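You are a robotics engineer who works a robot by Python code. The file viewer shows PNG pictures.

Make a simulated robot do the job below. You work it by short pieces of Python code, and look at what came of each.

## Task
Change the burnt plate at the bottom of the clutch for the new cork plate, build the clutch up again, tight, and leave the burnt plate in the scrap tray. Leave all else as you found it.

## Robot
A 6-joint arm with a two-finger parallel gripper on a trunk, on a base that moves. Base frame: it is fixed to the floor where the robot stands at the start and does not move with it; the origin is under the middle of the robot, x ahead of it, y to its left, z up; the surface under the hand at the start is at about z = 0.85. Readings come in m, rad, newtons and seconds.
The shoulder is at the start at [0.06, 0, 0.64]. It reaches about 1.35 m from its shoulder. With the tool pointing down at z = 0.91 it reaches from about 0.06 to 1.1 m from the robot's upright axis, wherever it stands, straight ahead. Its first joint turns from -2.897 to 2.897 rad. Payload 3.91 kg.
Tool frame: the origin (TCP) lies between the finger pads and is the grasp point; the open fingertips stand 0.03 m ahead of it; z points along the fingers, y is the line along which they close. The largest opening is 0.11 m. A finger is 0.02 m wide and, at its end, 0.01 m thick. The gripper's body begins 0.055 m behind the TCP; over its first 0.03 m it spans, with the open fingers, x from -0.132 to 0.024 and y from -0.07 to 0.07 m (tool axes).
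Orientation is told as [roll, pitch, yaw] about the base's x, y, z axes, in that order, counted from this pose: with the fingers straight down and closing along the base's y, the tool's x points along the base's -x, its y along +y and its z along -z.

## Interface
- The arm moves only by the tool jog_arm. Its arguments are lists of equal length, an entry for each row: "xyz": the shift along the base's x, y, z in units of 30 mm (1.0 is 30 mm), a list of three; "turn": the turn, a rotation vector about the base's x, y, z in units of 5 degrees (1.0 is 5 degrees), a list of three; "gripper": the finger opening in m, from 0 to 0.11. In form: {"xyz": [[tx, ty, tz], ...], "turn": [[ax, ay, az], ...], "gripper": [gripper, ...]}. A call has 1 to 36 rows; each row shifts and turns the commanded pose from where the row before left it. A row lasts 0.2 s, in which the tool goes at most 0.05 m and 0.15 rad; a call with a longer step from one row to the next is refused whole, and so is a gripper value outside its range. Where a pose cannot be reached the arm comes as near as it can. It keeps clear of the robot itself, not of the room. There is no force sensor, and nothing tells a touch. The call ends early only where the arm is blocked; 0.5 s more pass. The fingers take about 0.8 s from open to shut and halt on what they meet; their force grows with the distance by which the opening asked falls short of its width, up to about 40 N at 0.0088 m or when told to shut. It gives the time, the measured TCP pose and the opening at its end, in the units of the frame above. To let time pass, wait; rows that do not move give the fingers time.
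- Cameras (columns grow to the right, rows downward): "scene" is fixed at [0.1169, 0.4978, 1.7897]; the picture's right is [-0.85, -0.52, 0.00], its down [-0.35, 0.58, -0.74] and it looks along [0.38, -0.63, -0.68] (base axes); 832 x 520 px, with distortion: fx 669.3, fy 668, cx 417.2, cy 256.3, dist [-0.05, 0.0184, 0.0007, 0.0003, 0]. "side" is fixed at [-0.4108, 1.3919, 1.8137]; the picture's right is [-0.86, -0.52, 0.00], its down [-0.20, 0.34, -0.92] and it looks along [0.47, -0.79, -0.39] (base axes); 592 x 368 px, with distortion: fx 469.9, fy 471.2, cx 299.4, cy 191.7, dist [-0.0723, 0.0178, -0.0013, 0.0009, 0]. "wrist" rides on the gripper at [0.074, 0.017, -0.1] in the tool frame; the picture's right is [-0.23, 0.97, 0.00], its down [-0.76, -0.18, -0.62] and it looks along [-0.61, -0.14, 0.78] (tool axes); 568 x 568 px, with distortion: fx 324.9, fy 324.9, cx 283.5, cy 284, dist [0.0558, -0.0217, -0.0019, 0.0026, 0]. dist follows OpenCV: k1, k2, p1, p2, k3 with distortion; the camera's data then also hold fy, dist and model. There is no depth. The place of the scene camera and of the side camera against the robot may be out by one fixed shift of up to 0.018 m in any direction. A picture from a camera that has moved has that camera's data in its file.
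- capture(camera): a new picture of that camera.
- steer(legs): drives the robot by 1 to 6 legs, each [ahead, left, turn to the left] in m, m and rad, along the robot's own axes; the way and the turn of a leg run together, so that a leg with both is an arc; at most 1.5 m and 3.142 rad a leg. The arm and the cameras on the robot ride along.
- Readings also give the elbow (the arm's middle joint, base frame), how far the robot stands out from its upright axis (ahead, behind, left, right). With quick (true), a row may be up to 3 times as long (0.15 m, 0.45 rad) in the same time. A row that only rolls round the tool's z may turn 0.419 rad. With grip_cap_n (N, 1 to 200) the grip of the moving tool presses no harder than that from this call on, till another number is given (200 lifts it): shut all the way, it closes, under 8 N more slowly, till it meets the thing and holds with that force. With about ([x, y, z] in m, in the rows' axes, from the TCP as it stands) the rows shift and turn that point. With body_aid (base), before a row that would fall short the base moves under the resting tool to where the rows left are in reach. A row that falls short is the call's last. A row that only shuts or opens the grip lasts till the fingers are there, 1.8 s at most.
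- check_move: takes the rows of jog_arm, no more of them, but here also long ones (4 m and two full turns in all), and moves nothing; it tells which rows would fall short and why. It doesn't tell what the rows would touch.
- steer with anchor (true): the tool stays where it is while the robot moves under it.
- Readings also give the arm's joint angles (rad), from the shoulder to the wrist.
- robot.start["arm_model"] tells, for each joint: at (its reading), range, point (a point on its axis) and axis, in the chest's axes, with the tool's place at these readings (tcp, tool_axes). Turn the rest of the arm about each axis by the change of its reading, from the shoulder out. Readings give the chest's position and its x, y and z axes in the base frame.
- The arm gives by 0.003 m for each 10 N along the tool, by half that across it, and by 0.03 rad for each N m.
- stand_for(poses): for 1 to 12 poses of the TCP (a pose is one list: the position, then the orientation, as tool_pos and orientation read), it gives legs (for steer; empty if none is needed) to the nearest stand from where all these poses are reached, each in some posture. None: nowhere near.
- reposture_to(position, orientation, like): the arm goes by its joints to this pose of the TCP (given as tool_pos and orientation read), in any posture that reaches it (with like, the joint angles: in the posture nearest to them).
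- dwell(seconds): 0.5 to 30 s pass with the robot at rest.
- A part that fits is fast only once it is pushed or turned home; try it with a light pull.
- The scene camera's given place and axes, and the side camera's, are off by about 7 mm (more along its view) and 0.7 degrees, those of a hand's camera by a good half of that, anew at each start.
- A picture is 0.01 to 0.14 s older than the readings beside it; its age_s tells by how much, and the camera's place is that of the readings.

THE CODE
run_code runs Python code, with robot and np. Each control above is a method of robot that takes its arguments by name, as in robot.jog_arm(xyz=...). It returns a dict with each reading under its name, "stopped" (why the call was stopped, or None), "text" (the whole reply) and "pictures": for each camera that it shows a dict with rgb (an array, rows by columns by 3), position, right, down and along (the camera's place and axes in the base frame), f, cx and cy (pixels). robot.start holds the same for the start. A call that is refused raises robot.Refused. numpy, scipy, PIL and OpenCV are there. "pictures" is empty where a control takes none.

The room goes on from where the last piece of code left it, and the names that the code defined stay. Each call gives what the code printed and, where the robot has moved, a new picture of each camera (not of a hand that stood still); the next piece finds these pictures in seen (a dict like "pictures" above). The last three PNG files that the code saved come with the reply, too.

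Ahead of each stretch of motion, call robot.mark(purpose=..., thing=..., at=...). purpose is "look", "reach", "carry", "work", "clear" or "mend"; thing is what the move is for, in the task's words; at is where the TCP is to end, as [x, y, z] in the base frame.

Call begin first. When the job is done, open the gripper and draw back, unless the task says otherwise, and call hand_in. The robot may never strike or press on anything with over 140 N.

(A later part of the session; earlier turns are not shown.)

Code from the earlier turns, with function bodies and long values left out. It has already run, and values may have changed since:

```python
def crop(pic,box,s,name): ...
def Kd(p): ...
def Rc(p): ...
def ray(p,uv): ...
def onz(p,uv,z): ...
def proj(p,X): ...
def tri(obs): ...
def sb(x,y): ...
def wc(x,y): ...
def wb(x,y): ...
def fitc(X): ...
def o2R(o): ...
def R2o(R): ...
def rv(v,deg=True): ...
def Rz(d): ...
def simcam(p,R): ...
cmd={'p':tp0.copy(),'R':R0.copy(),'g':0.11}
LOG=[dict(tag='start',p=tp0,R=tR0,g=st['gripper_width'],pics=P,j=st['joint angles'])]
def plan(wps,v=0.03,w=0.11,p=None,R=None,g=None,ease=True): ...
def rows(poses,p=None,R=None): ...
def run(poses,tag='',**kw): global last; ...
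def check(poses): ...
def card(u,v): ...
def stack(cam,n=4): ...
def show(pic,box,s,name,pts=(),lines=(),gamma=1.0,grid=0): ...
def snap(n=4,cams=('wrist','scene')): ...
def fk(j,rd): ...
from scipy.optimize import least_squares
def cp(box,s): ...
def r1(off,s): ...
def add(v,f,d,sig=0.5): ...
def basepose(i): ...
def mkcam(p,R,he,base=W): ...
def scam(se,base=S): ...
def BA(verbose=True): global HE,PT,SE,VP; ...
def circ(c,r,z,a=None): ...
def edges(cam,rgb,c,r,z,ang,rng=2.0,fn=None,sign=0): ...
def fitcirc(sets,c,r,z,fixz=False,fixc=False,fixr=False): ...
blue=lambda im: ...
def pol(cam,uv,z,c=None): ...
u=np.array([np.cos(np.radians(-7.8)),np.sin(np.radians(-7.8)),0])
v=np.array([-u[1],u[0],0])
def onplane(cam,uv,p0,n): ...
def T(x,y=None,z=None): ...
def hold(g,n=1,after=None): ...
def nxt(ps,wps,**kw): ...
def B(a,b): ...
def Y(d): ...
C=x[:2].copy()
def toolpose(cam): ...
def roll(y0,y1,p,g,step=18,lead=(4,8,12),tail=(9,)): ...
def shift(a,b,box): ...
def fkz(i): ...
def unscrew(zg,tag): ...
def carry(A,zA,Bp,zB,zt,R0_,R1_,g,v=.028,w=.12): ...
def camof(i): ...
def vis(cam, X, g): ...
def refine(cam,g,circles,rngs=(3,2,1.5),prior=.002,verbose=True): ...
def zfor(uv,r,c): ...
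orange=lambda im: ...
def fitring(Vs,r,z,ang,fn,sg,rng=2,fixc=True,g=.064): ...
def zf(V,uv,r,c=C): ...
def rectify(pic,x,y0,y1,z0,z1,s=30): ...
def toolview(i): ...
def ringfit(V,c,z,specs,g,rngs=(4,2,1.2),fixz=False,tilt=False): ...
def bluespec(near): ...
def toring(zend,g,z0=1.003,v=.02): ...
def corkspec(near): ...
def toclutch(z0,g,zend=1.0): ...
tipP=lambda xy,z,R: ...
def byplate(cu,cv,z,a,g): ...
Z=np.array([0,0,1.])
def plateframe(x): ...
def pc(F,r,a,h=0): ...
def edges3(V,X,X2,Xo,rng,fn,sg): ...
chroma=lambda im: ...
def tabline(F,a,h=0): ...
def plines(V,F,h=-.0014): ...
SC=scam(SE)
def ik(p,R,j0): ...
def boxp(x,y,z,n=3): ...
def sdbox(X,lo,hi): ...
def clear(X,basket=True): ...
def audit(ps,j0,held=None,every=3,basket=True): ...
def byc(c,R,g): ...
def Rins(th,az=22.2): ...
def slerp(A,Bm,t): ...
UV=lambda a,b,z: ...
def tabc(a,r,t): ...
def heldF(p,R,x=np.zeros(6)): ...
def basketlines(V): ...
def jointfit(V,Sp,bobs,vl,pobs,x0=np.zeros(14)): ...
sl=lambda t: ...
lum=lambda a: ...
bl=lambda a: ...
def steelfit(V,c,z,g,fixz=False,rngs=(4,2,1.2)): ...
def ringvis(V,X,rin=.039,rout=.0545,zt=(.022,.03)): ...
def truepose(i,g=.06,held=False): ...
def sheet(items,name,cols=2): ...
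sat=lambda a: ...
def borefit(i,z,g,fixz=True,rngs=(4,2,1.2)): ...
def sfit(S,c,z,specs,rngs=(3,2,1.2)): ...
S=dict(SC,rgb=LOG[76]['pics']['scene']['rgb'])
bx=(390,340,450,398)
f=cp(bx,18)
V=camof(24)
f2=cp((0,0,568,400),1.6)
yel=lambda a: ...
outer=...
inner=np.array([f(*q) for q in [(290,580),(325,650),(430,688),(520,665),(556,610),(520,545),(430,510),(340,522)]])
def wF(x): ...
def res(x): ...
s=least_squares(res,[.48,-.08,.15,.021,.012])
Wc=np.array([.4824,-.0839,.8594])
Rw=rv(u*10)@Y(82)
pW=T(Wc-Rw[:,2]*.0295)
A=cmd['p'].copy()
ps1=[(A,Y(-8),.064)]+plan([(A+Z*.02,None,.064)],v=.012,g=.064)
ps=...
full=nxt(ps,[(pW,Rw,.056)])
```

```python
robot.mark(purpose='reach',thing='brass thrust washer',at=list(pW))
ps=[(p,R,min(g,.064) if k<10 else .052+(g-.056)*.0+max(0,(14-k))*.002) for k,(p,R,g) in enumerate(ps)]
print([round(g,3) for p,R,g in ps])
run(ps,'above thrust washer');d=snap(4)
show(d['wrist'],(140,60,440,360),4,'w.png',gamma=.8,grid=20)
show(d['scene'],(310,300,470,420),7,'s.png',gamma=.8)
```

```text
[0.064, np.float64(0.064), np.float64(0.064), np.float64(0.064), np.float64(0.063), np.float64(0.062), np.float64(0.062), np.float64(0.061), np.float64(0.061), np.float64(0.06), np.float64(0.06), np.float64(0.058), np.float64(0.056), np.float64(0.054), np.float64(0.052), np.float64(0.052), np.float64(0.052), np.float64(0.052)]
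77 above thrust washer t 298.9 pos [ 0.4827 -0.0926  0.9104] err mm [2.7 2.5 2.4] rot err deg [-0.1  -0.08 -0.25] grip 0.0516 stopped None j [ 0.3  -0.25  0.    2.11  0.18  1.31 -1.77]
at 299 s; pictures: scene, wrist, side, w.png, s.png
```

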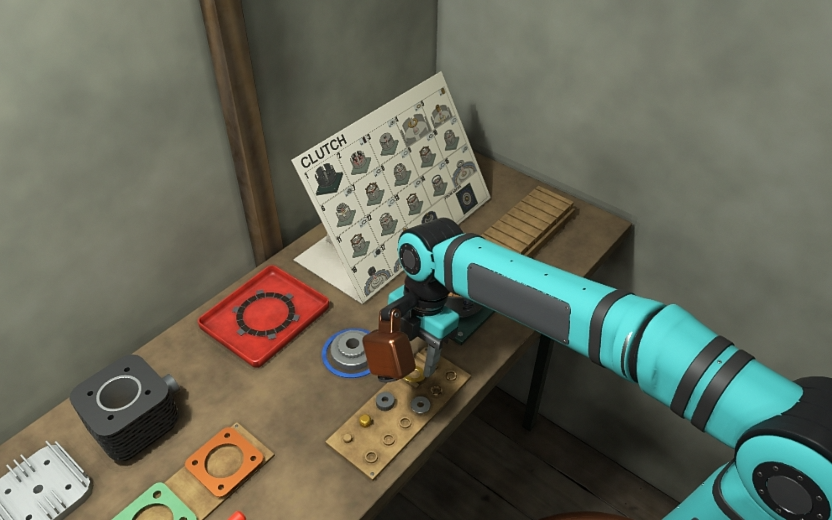

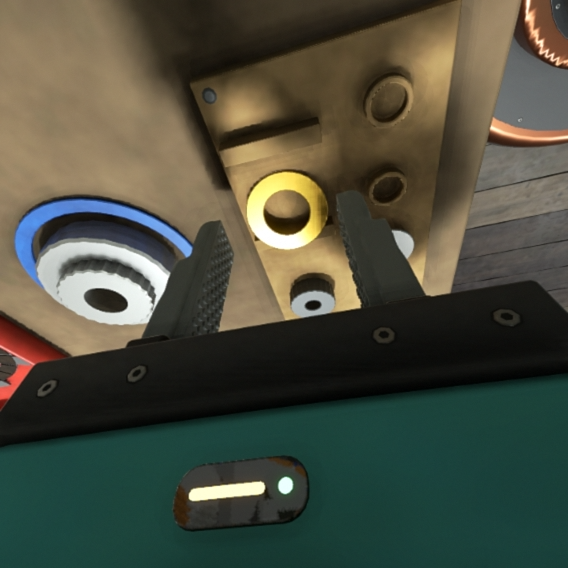

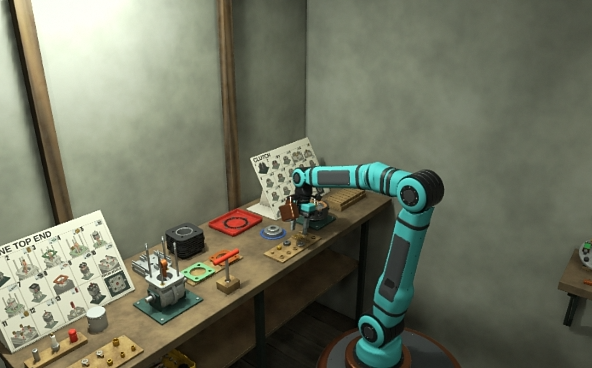

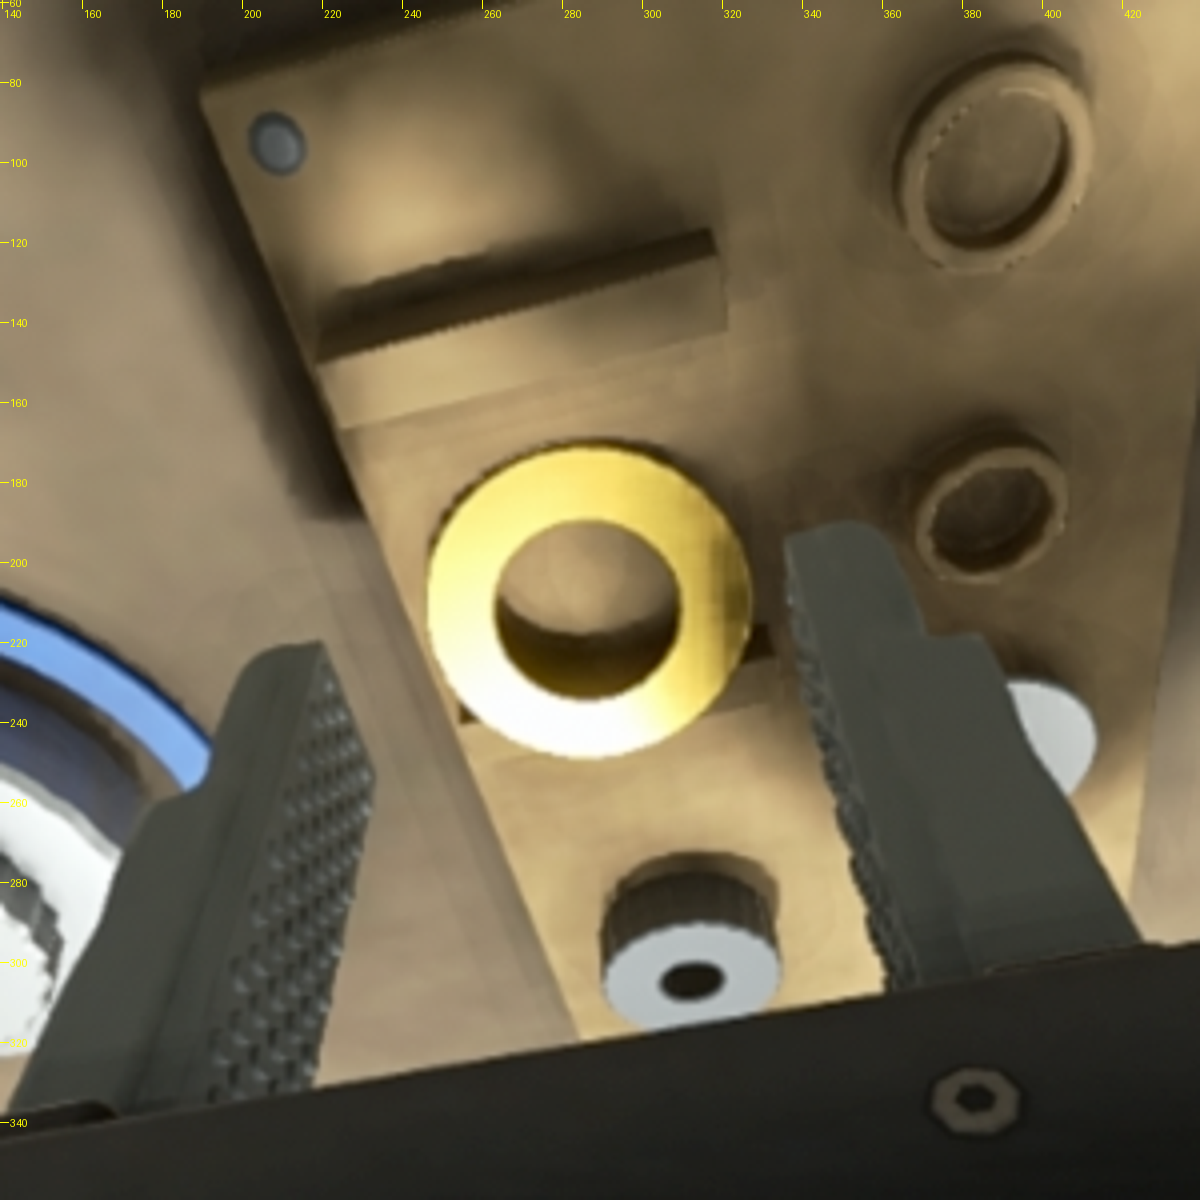

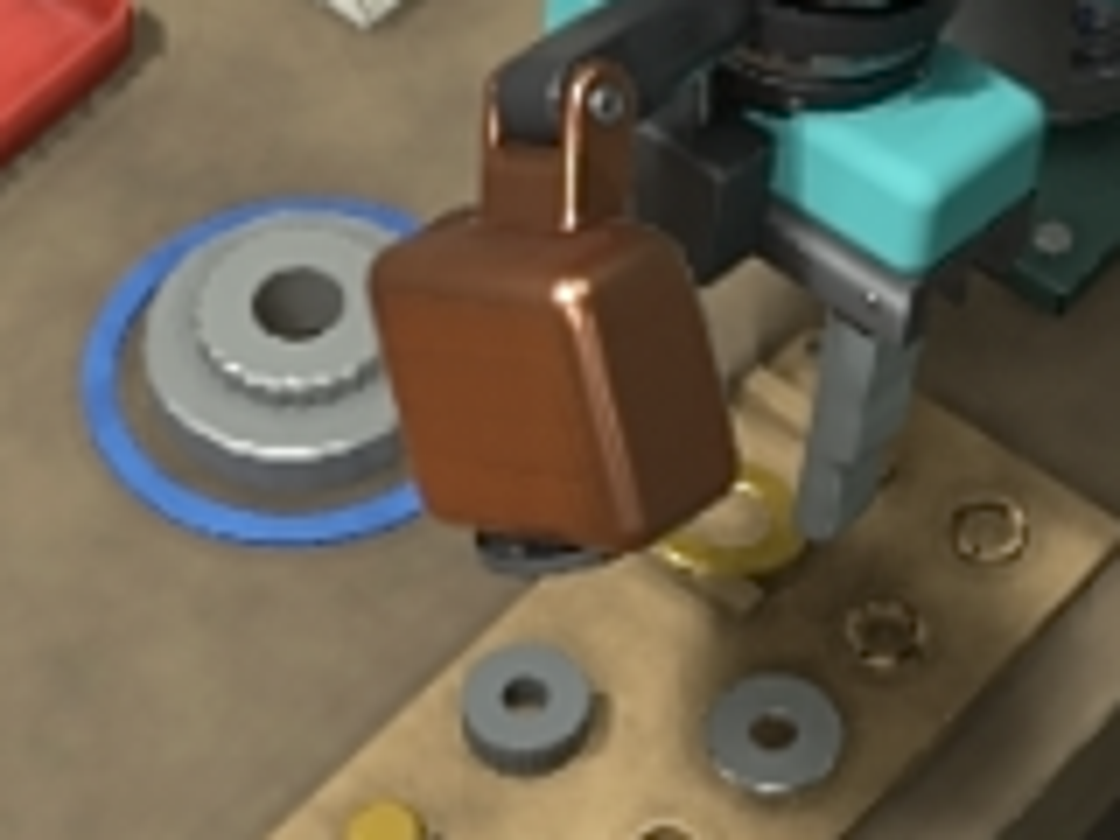

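```python
red=lambda a:a[...,0]+a[...,1]
def discfit(V,F0,radii,fn,signs,free,rngs=(6,3,1.5),ang=np.arange(0,360,4),g=None,x0=None):
    # x: centre(3), tilt about local x,y, radii
    x=np.r_[F0[0],0,0,radii] if x0 is None else x0.copy()
    FF=lambda x:(x[:3],F0[1]@rv([x[3],x[4],0],False))
    for rg in rngs:
        sets=[]
        for k,sg in enumerate(signs):
            F=FF(x);r=x[5+k];a=np.array(ang,float)
            if g is not None: a=a[vis(V,pc(F,r,a),g)]
            e,n,ok,_=edges3(V,pc(F,r,a),pc(F,r,a+.5),pc(F,r+.001,a),rg,fn,sg);sets.append(e[ok])
        def f(y):
            z=x.copy();z[free]=y;F=FF(z)
            return np.concatenate([np.linalg.norm(onplane(V,e,F[0],F[1][:,2])-F[0],axis=1)-z[5+k] for k,e in enumerate(sets)])/.0002
        s=least_squares(f,x[free],loss='cauchy',x_scale=.001);x[free]=s.x
    return x,FF(x),np.median(np.abs(s.fun))*.2
V=toolview(77)
for z in (.049,.0508,.053):
    x,F,m=discfit(V,(np.array([-.004,.002,z]),np.eye(3)),[.021,.012],red,(-1,1),[0,1,3,4,5,6]);print(x,np.degrees(x[3:5]),m)
P,R=basepose(77);print(P,fkz(77),fkz(77)-LOG[77]['cp'])
x,F,m=discfit(V,(np.array([-.004,.002,.0508]),np.eye(3)),[.021,.012],red,(-1,1),[0,1,3,4,5,6]);print(P+R@x[:3])
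VB=camof(77);f2=cp((140,60,440,360),4)
for z in (.860,.861,.862):
    Q=onz(VB,np.array([f2(*q) for q in [(318,365),(340,428),(727,328),(718,254),(462,724),(773,655)]]),z);print(z,np.c_[Q@u,Q@v].round(4).tolist())
show(V,(220,150,360,270),8,'w.png',gamma=.8,lines=[proj(V,pc(F,r,np.arange(0,361,4))) for r in x[5:7]])
```

```text
[-0.0032  0.0017  0.049   0.0043 -0.082   0.0205  0.012 ] [ 0.2464 -4.6956] 0.057761814808162705
[-0.004   0.0016  0.0508  0.0046 -0.0818  0.0208  0.0122] [ 0.2648 -4.6862] 0.056550094352939353
[-0.0051  0.0013  0.053   0.0049 -0.0821  0.0211  0.0123] [ 0.2788 -4.7065] 0.058252796191152895
[ 0.4817 -0.0928  0.9103] [ 0.4793 -0.0934  0.911 ] [-0.0006  0.0016  0.003 ]
[ 0.482 -0.08   0.861]
0.86 [[0.5098, -0.0526], [0.5102, -0.0452], [0.4656, -0.0453], [0.4655, -0.0531], [0.5097, 0.0003], [0.4659, -0.0001]]
0.861 [[0.5096, -0.053], [0.5099, -0.0457], [0.4657, -0.0458], [0.4655, -0.0536], [0.5095, -0.0005], [0.466, -0.0009]]
0.862 [[0.5093, -0.0535], [0.5096, -0.0462], [0.4657, -0.0463], [0.4656, -0.054], [0.5092, -0.0014], [0.466, -0.0017]]
at 299 s; pictures: w.png
```

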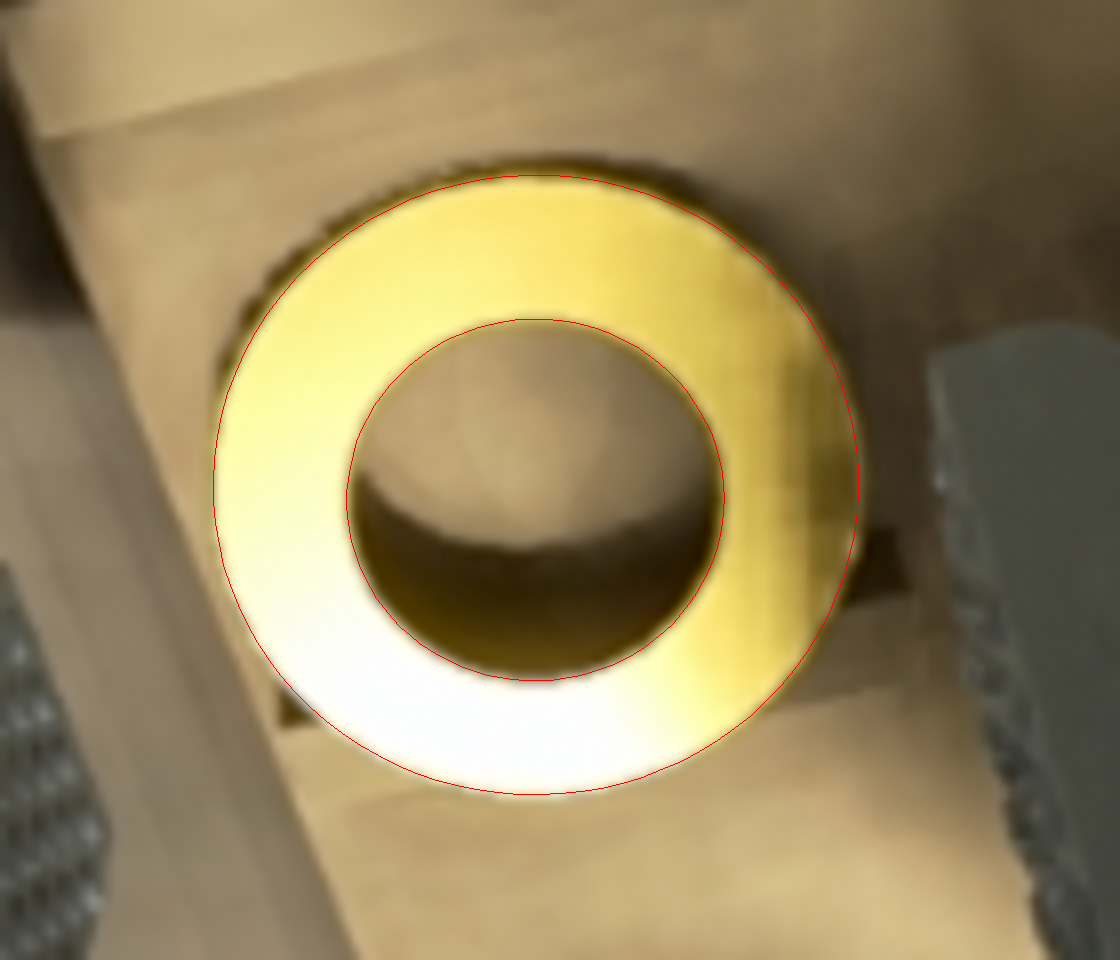

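```python
pW=cmd['p']+Rw@np.array([-.0021,.0016,.0216])
ps=plan([(pW-Rw[:,2]*.008,Rw,.052)],v=.007)
ps=nxt(ps,[(pW,Rw,.052)],v=.004)
ps+=[(pW,Rw,.046),(pW,Rw,.035),(pW,Rw,.035)]
run(ps,'grip thrust washer');d=snap(3)
print(fkz(-1)-cmd['p'])
V=toolview(-1)
show(V,(180,120,390,300),5.5,'w.png',gamma=.8)
```

```text
78 grip thrust washer t 301.1 pos [ 0.4799 -0.0868  0.8919] err mm [0.7 2.3 4.8] rot err deg [-0.18  0.16 -0.44] grip 0.0408 stopped None j [ 0.28 -0.25  0.    2.15  0.18  1.27 -1.76]
[-0.0008  0.0022  0.0049]
at 301 s; pictures: scene, wrist, side, w.png
```

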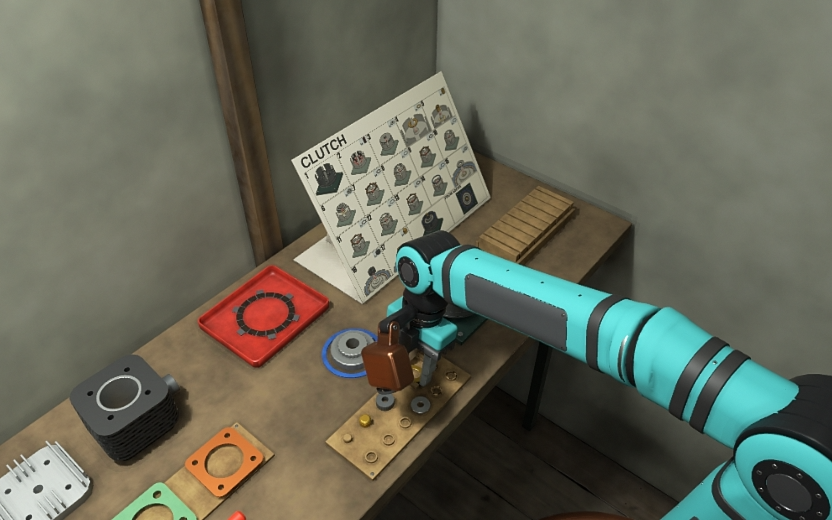

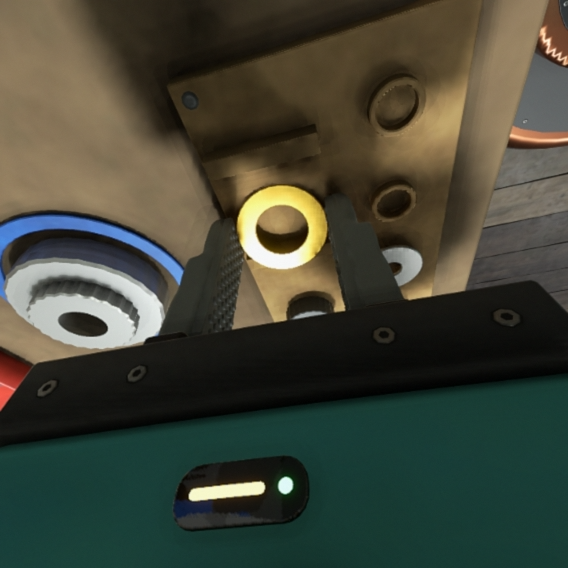

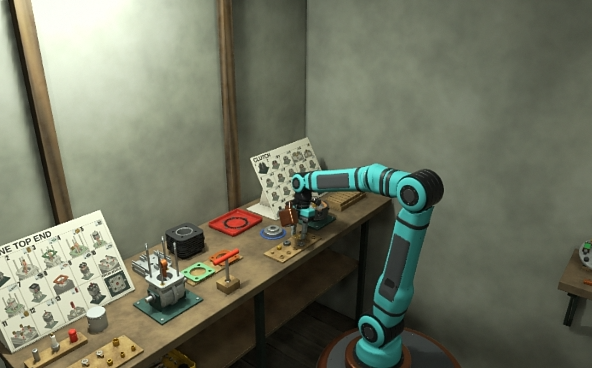

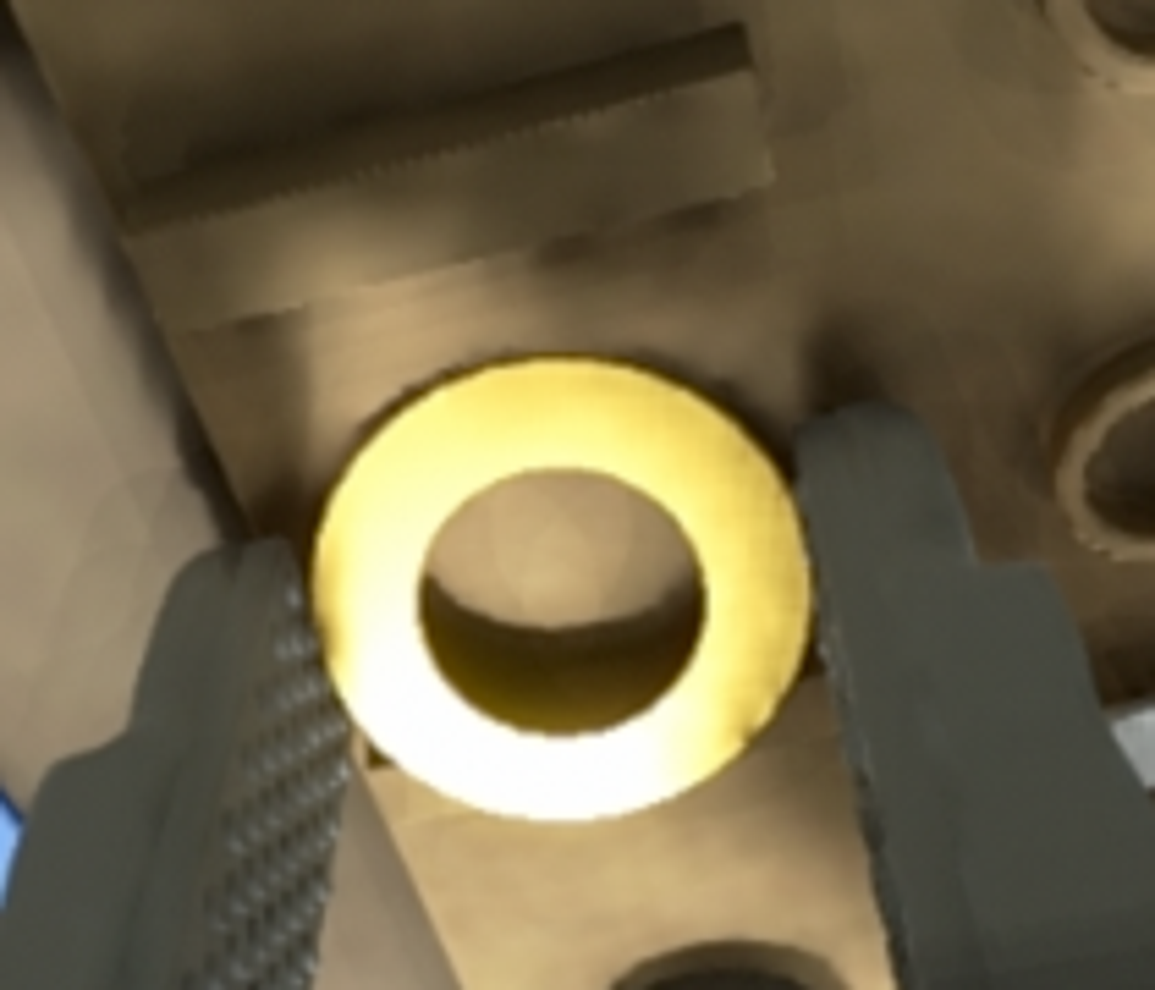

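```python
V=toolview(78)
x,F,m=discfit(V,(np.array([-.002,0,.030]),rv([0,-4.7,0])),[.0207,.0121],red,(-1,1),[0,1,2,3,4]);print(x,np.degrees(x[3:5]),m)
for z in (.028,.029,.030,.031):
    x,F,m=discfit(V,(np.array([-.002,0,z]),rv([0,-4.7,0])),[.0207,.0121],red,(-1,1),[0,1,3,4,5,6]);print(x,np.degrees(x[3:5]),m)
print((fkz(78)-fkz(77))@Rw)
```

```text
[-0.0014 -0.0003  0.0291  0.0193 -0.0004  0.0207  0.0121] [ 1.1069 -0.023 ] 0.05258941486407498
[-0.0008 -0.0002  0.028   0.0181 -0.0014  0.0205  0.012 ] [ 1.0391 -0.0788] 0.05011509715609729
[-0.0014 -0.0003  0.029   0.0186 -0.0013  0.0207  0.0121] [ 1.0642 -0.0745] 0.04923272167988921
[-0.0019 -0.0004  0.03    0.0184 -0.0008  0.0208  0.0122] [ 1.0517 -0.043 ] 0.04782930838681185
[-0.0024 -0.0006  0.031   0.0182 -0.0011  0.021   0.0123] [ 1.04   -0.0641] 0.04801605726230743
[-0.003   0.0018  0.0198]
at 301 s; pictures: none, as the robot has not moved
```

```python
x,Fw,m=discfit(V,(np.array([-.002,0,.0291]),rv([0,-4.7,0])),[.0207,.0121],red,(-1,1),[0,1,3,4])
Rt=Y(-8)@Fw[1].T
wP=lambda xy,z,R=None,F=None:T(np.r_[xy,z]-(Rt if R is None else R)@(Fw if F is None else F)[0])
G=.035
robot.mark(purpose='carry',thing='brass thrust washer',at=list(wP(C,.913)))
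A=cmd['p'].copy();E=wP(C,.976);D=E-A;D[2]=0
ps=plan([(A-Rw[:,2]*.012,None,G)],v=.004)
ps=nxt(ps,[(A+D*.04+Z*.06,slerp(Rw,Rt,.2),G),(A+D*.3+Z*.112,slerp(Rw,Rt,.5),G),(E-D*.15+Z*.008,slerp(Rw,Rt,.88),G),(E,Rt,G)],v=.022,w=.13)
audit(ps,np.array(LOG[-1]['j']),every=6)
run(ps,'thrust washer over stud');d=snap(3)
V=toolview(-1)
show(V,(130,30,440,340),4,'w.png',gamma=.8)
```

```text
0 [ 0.479 -0.089  0.889] [ 0.29 -0.25  2.15  0.18  1.27 -1.78] 
6 [ 0.479 -0.093  0.92 ] [ 0.29 -0.26  2.1   0.16  1.32 -1.63] 
12 [ 0.487 -0.143  0.999] [ 0.35 -0.23  1.93  0.08  1.47 -1.01] 
18 [ 0.504 -0.255  1.007] [ 0.52 -0.11  1.81 -0.    1.52 -0.47] 
19 [ 0.506 -0.269  1.003] [ 0.53 -0.1   1.8  -0.01  1.52 -0.39] 
max joint step 0.11 {'body': (np.float64(0.046), 'board', 0), 'copper': (np.float64(0.065), 'board', 0), 'cam': (np.float64(0.022), 'basket', 0), 'wrist': (np.float64(0.103), 'basket', 0), 'fingers': (np.float64(-0.022), 'board', 3)}
79 thrust washer over stud t 305.7 pos [ 0.5058 -0.2665  1.006 ] err mm [0.3 2.1 3. ] rot err deg [ 0.13 -0.11 -0.13] grip 0.0408 stopped None j [ 0.54 -0.1   0.    1.8  -0.01  1.53 -0.39]
at 306 s; pictures: scene, wrist, side, w.png
```

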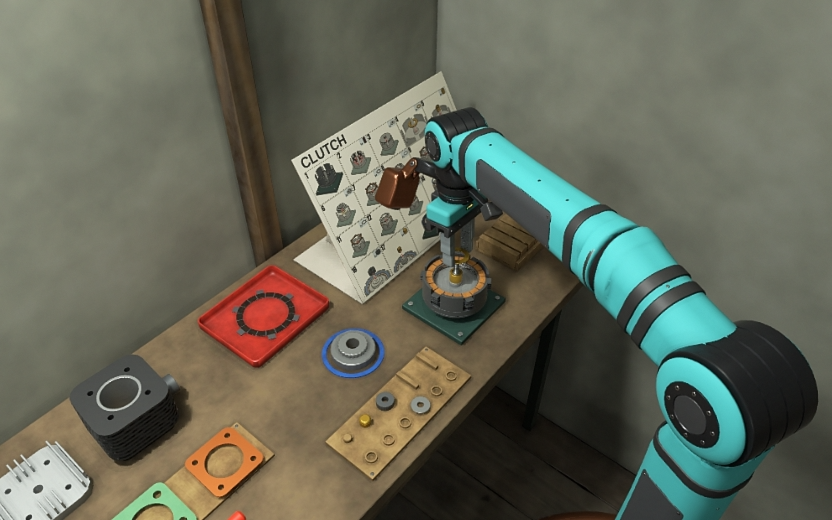

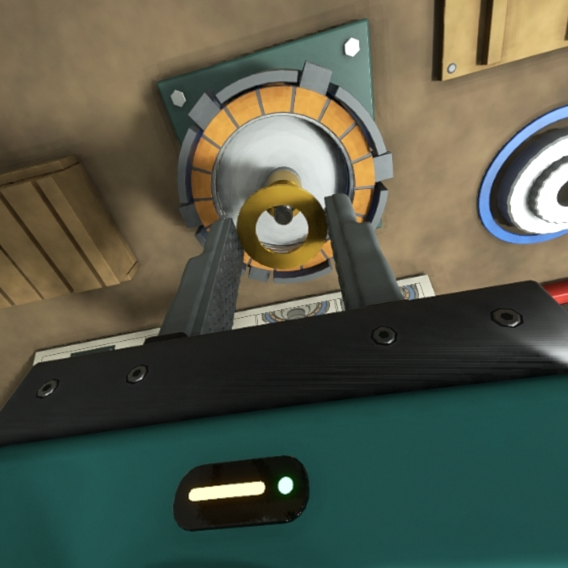

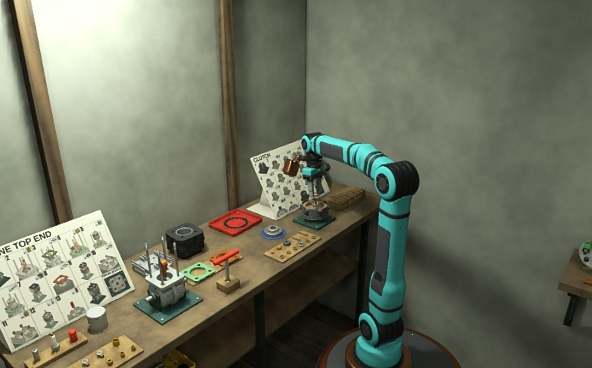

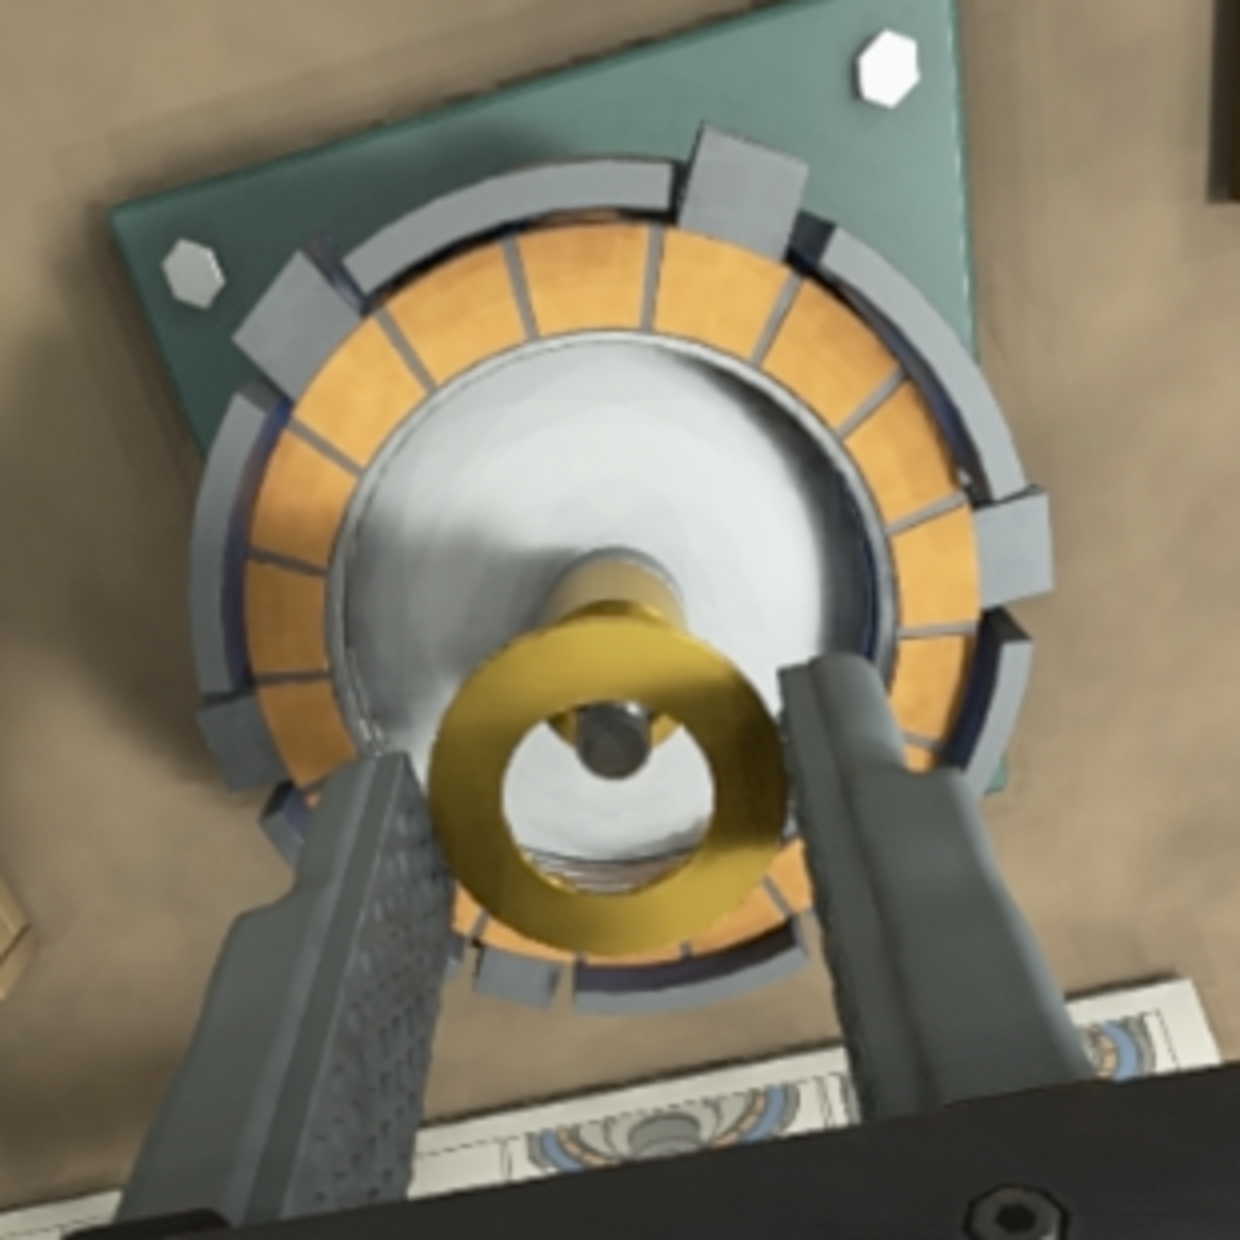

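```python
V2=truepose(79,g=.041);P,R=toolpose(V2);print(P,P-fkz(79),P-LOG[79]['cp'])
V=toolview(79)
x,F,m=discfit(V,Fw,[.0207,.0121],bl,(0,0),[0,1,2,3,4],rngs=(2,1.5),ang=np.arange(-80,81,4));print(x,np.degrees(x[3:5]),m)
print('washer',P+R@Fw[0]-np.r_[C,0],(R@Fw[1])[:,2])
print('c4',ringfit(V2,C,.926,corkspec(0),.041))
for z in (.9235,.9232,.9229): print('s3',ringfit(V2,C,z,[(.040,0,np.arange(70,290,3),None,0)],.041,fixz=True,rngs=(1.5,1)))
show(V2,(170,70,400,300),6,'w.png',gamma=.9,lines=[proj(V,pc(Fw,r,np.arange(0,361,4))) for r in (.0207,.0121)]+[proj(V2,circ(C,.039,.9232)),proj(V2,circ(C,.0113,.938)),proj(V2,circ(C,.005,.961))])
```

```text
refine shift mm [ 0.32 -0.73  1.16] n 63 med 0.05
[ 0.5068 -0.2671  1.0067] [ 0.0032  0.0003 -0.0012] [0.0013 0.0015 0.0037]
[-0.0003  0.      0.0257 -0.0388 -0.1242  0.0207  0.0121] [-2.2215 -7.1147] 0.09855139475873231
washer [ 0.0001 -0.0008  0.9776] [ 0.0013  0.0027 -1.    ]
c4 (array([ 0.5061, -0.2662,  0.9257]), np.float64(0.048), 162)
s3 (array([ 0.5057, -0.2661,  0.9235]), np.float64(0.219), 61)
s3 (array([ 0.5058, -0.2661,  0.9232]), np.float64(0.172), 60)
s3 (array([ 0.5057, -0.2661,  0.9229]), np.float64(0.129), 62)
at 306 s; pictures: w.png
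```

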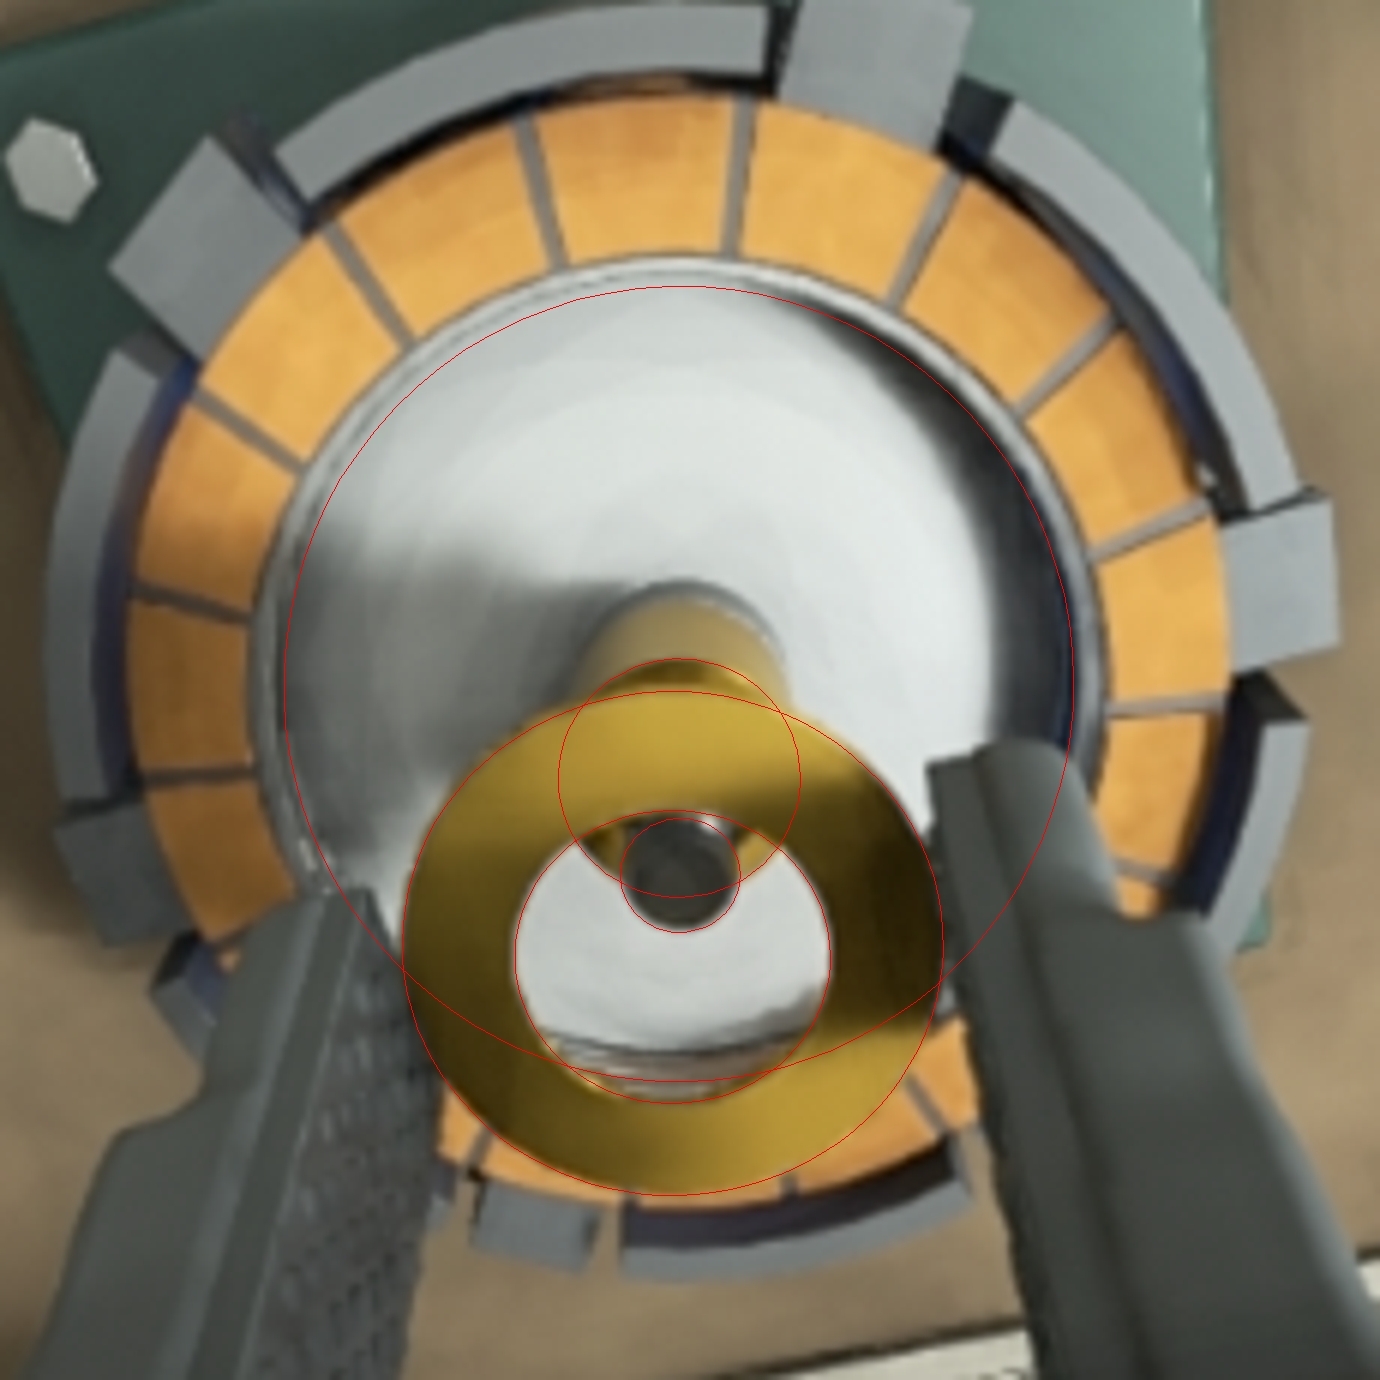

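```python
dxy=np.array([0,.0004,0])
ps=plan([(wP(C,.942)+dxy,Rt,G)],v=.008)
run(ps,'thrust washer at bush');d=snap(3)
V2=truepose(-1,g=.041);P,R=toolpose(V2);print(P,P-fkz(-1),P-LOG[-1]['cp'])
print('washer',P+R@Fw[0]-np.r_[C,0],(R@Fw[1])[:,2])
V=toolview(-1)
show(V2,(210,150,360,300),8,'w.png',gamma=.8,lines=[proj(V,pc(Fw,r,np.arange(0,361,4))) for r in (.0207,.0121)]+[proj(V2,circ(C,.0113,.938)),proj(V2,circ(C,.005,.961))])
```

```text
80 thrust washer at bush t 308.3 pos [ 0.5076 -0.2676  0.9717] err mm [2.1 0.6 2.7] rot err deg [ 0.13 -0.11 -0.01] grip 0.0408 stopped None j [ 0.53 -0.1   0.    1.85 -0.01  1.47 -0.39]
refine shift mm [0.41 0.19 1.31] n 52 med 0.04
[ 0.5073 -0.2662  0.9729] [ 0.0027  0.0005 -0.0005] [0.0018 0.0019 0.0039]
washer [0.0006 0.0001 0.9438] [ 0.0013  0.0025 -1.    ]
at 308 s; pictures: scene, wrist, side, w.png
```

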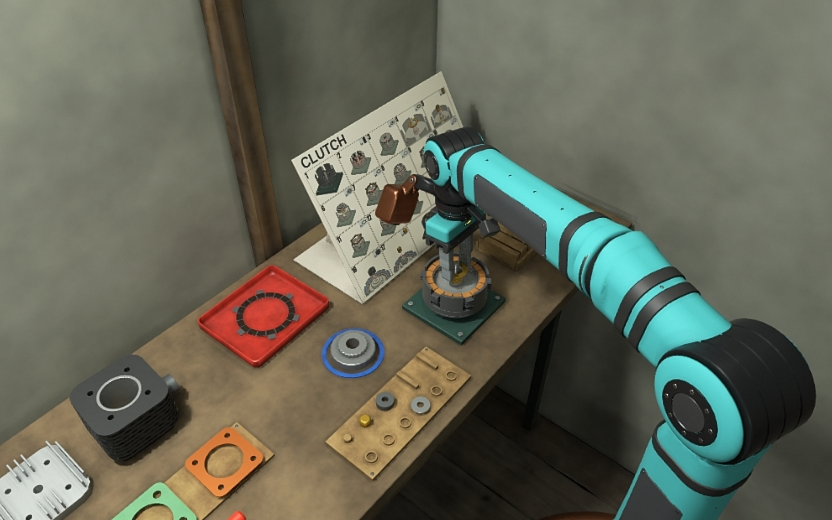

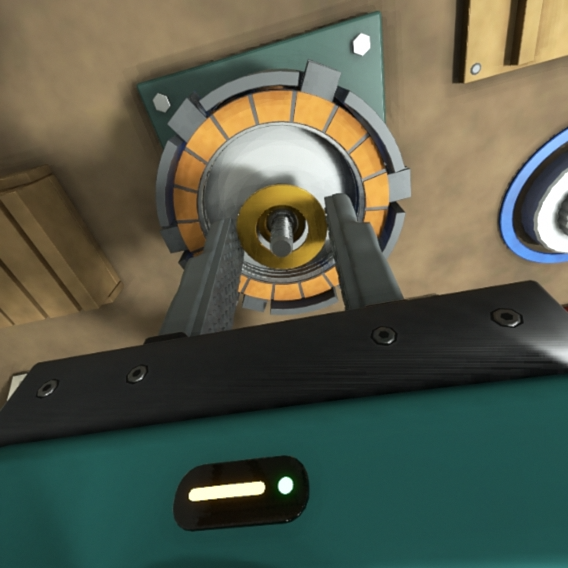

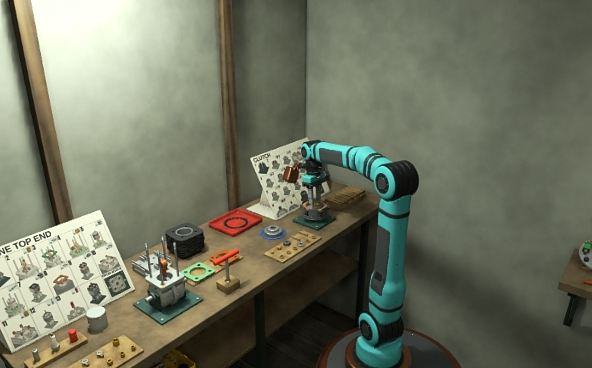

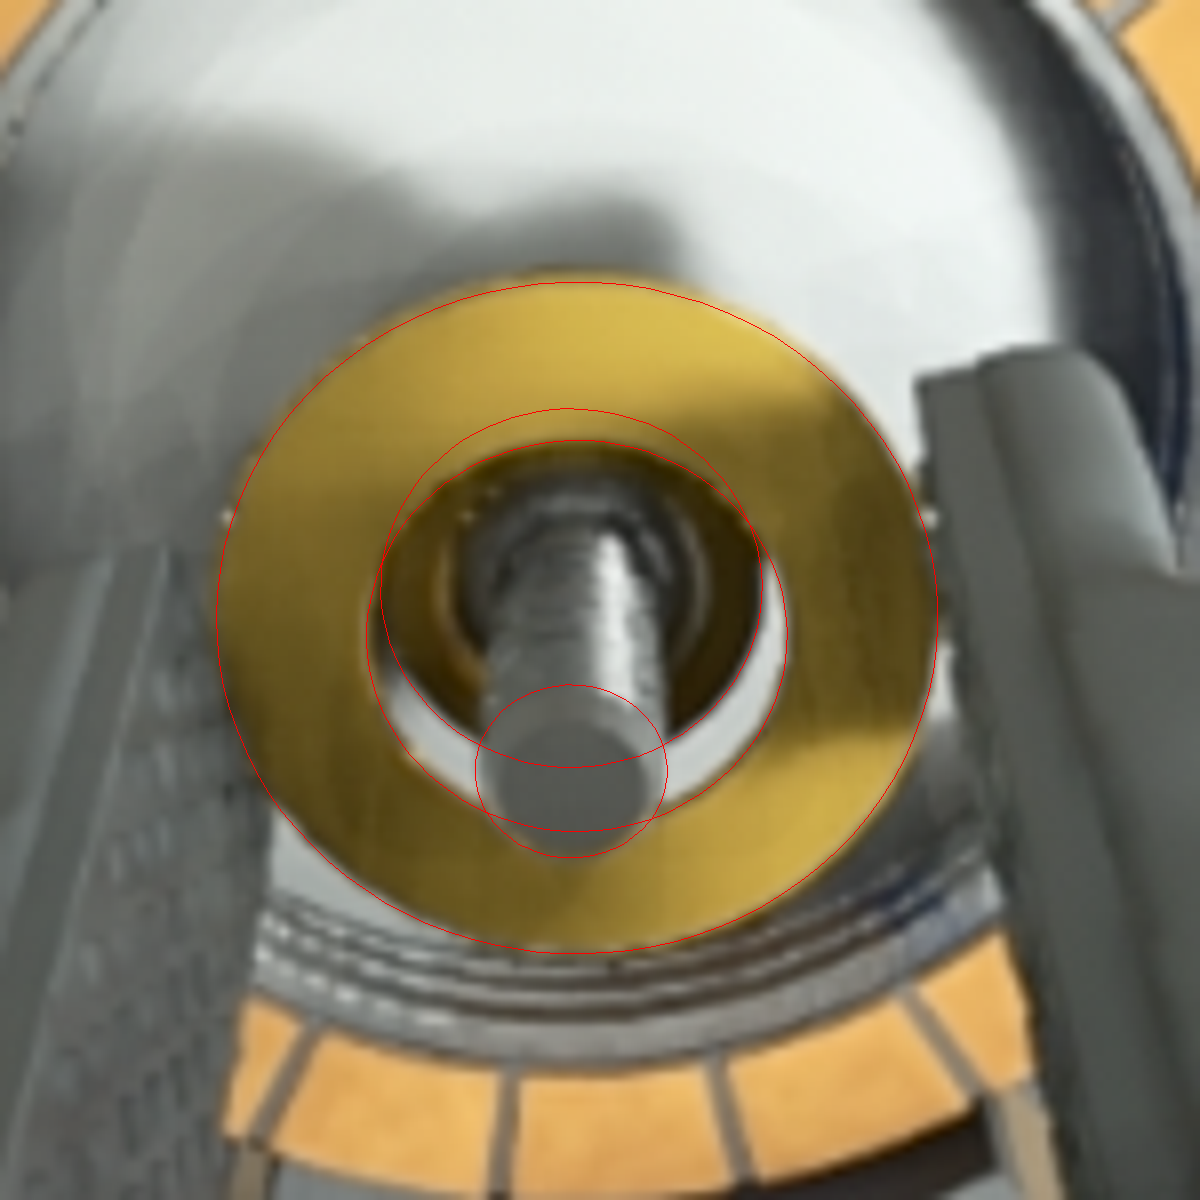

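```python
dxy=np.array([-.0005,.0003,0])
ps=plan([(wP(C,.939)+dxy,Rt,G),(wP(C,.932)+dxy,Rt,G)],v=.0025)
run(ps,'thrust washer on bush');e=(fkz(-1)-cmd['p']);print(e)
if e[2]<.0058:
    run(plan([(wP(C,.9128)+dxy,Rt,G)],v=.005),'thrust washer down');print(fkz(-1)-cmd['p'])
d=snap(3)
V2=truepose(-1,g=.041);P,R=toolpose(V2);print(P,P-fkz(-1),P-LOG[-1]['cp'])
print('washer',P+R@Fw[0]-np.r_[C,0],(R@Fw[1])[:,2])
V=toolview(-1)
show(V2,(170,120,400,330),5.5,'w.png',gamma=.8,lines=[proj(V,pc(Fw,r,np.arange(0,361,4))) for r in (.0207,.0121)]+[proj(V2,circ(C,.0113,.938)),proj(V2,circ(C,.005,.961))])
```

```text
81 thrust washer on bush t 309.6 pos [ 0.5064 -0.2659  0.964 ] err mm [1.4 2.4 5. ] rot err deg [ 0.13 -0.11 -0.13] grip 0.0408 stopped None j [ 0.53 -0.1   0.    1.87 -0.01  1.45 -0.39]
[-0.0013  0.0021  0.0063]
refine shift mm [0.27 0.21 1.69] n 48 med 0.04
[ 0.5066 -0.266   0.9647] [ 0.0029  0.0002 -0.0006] [0.0016 0.0023 0.0057]
washer [-0.0001  0.0003  0.9356] [ 0.0008  0.0018 -1.    ]
at 310 s; pictures: scene, wrist, side, w.png
```

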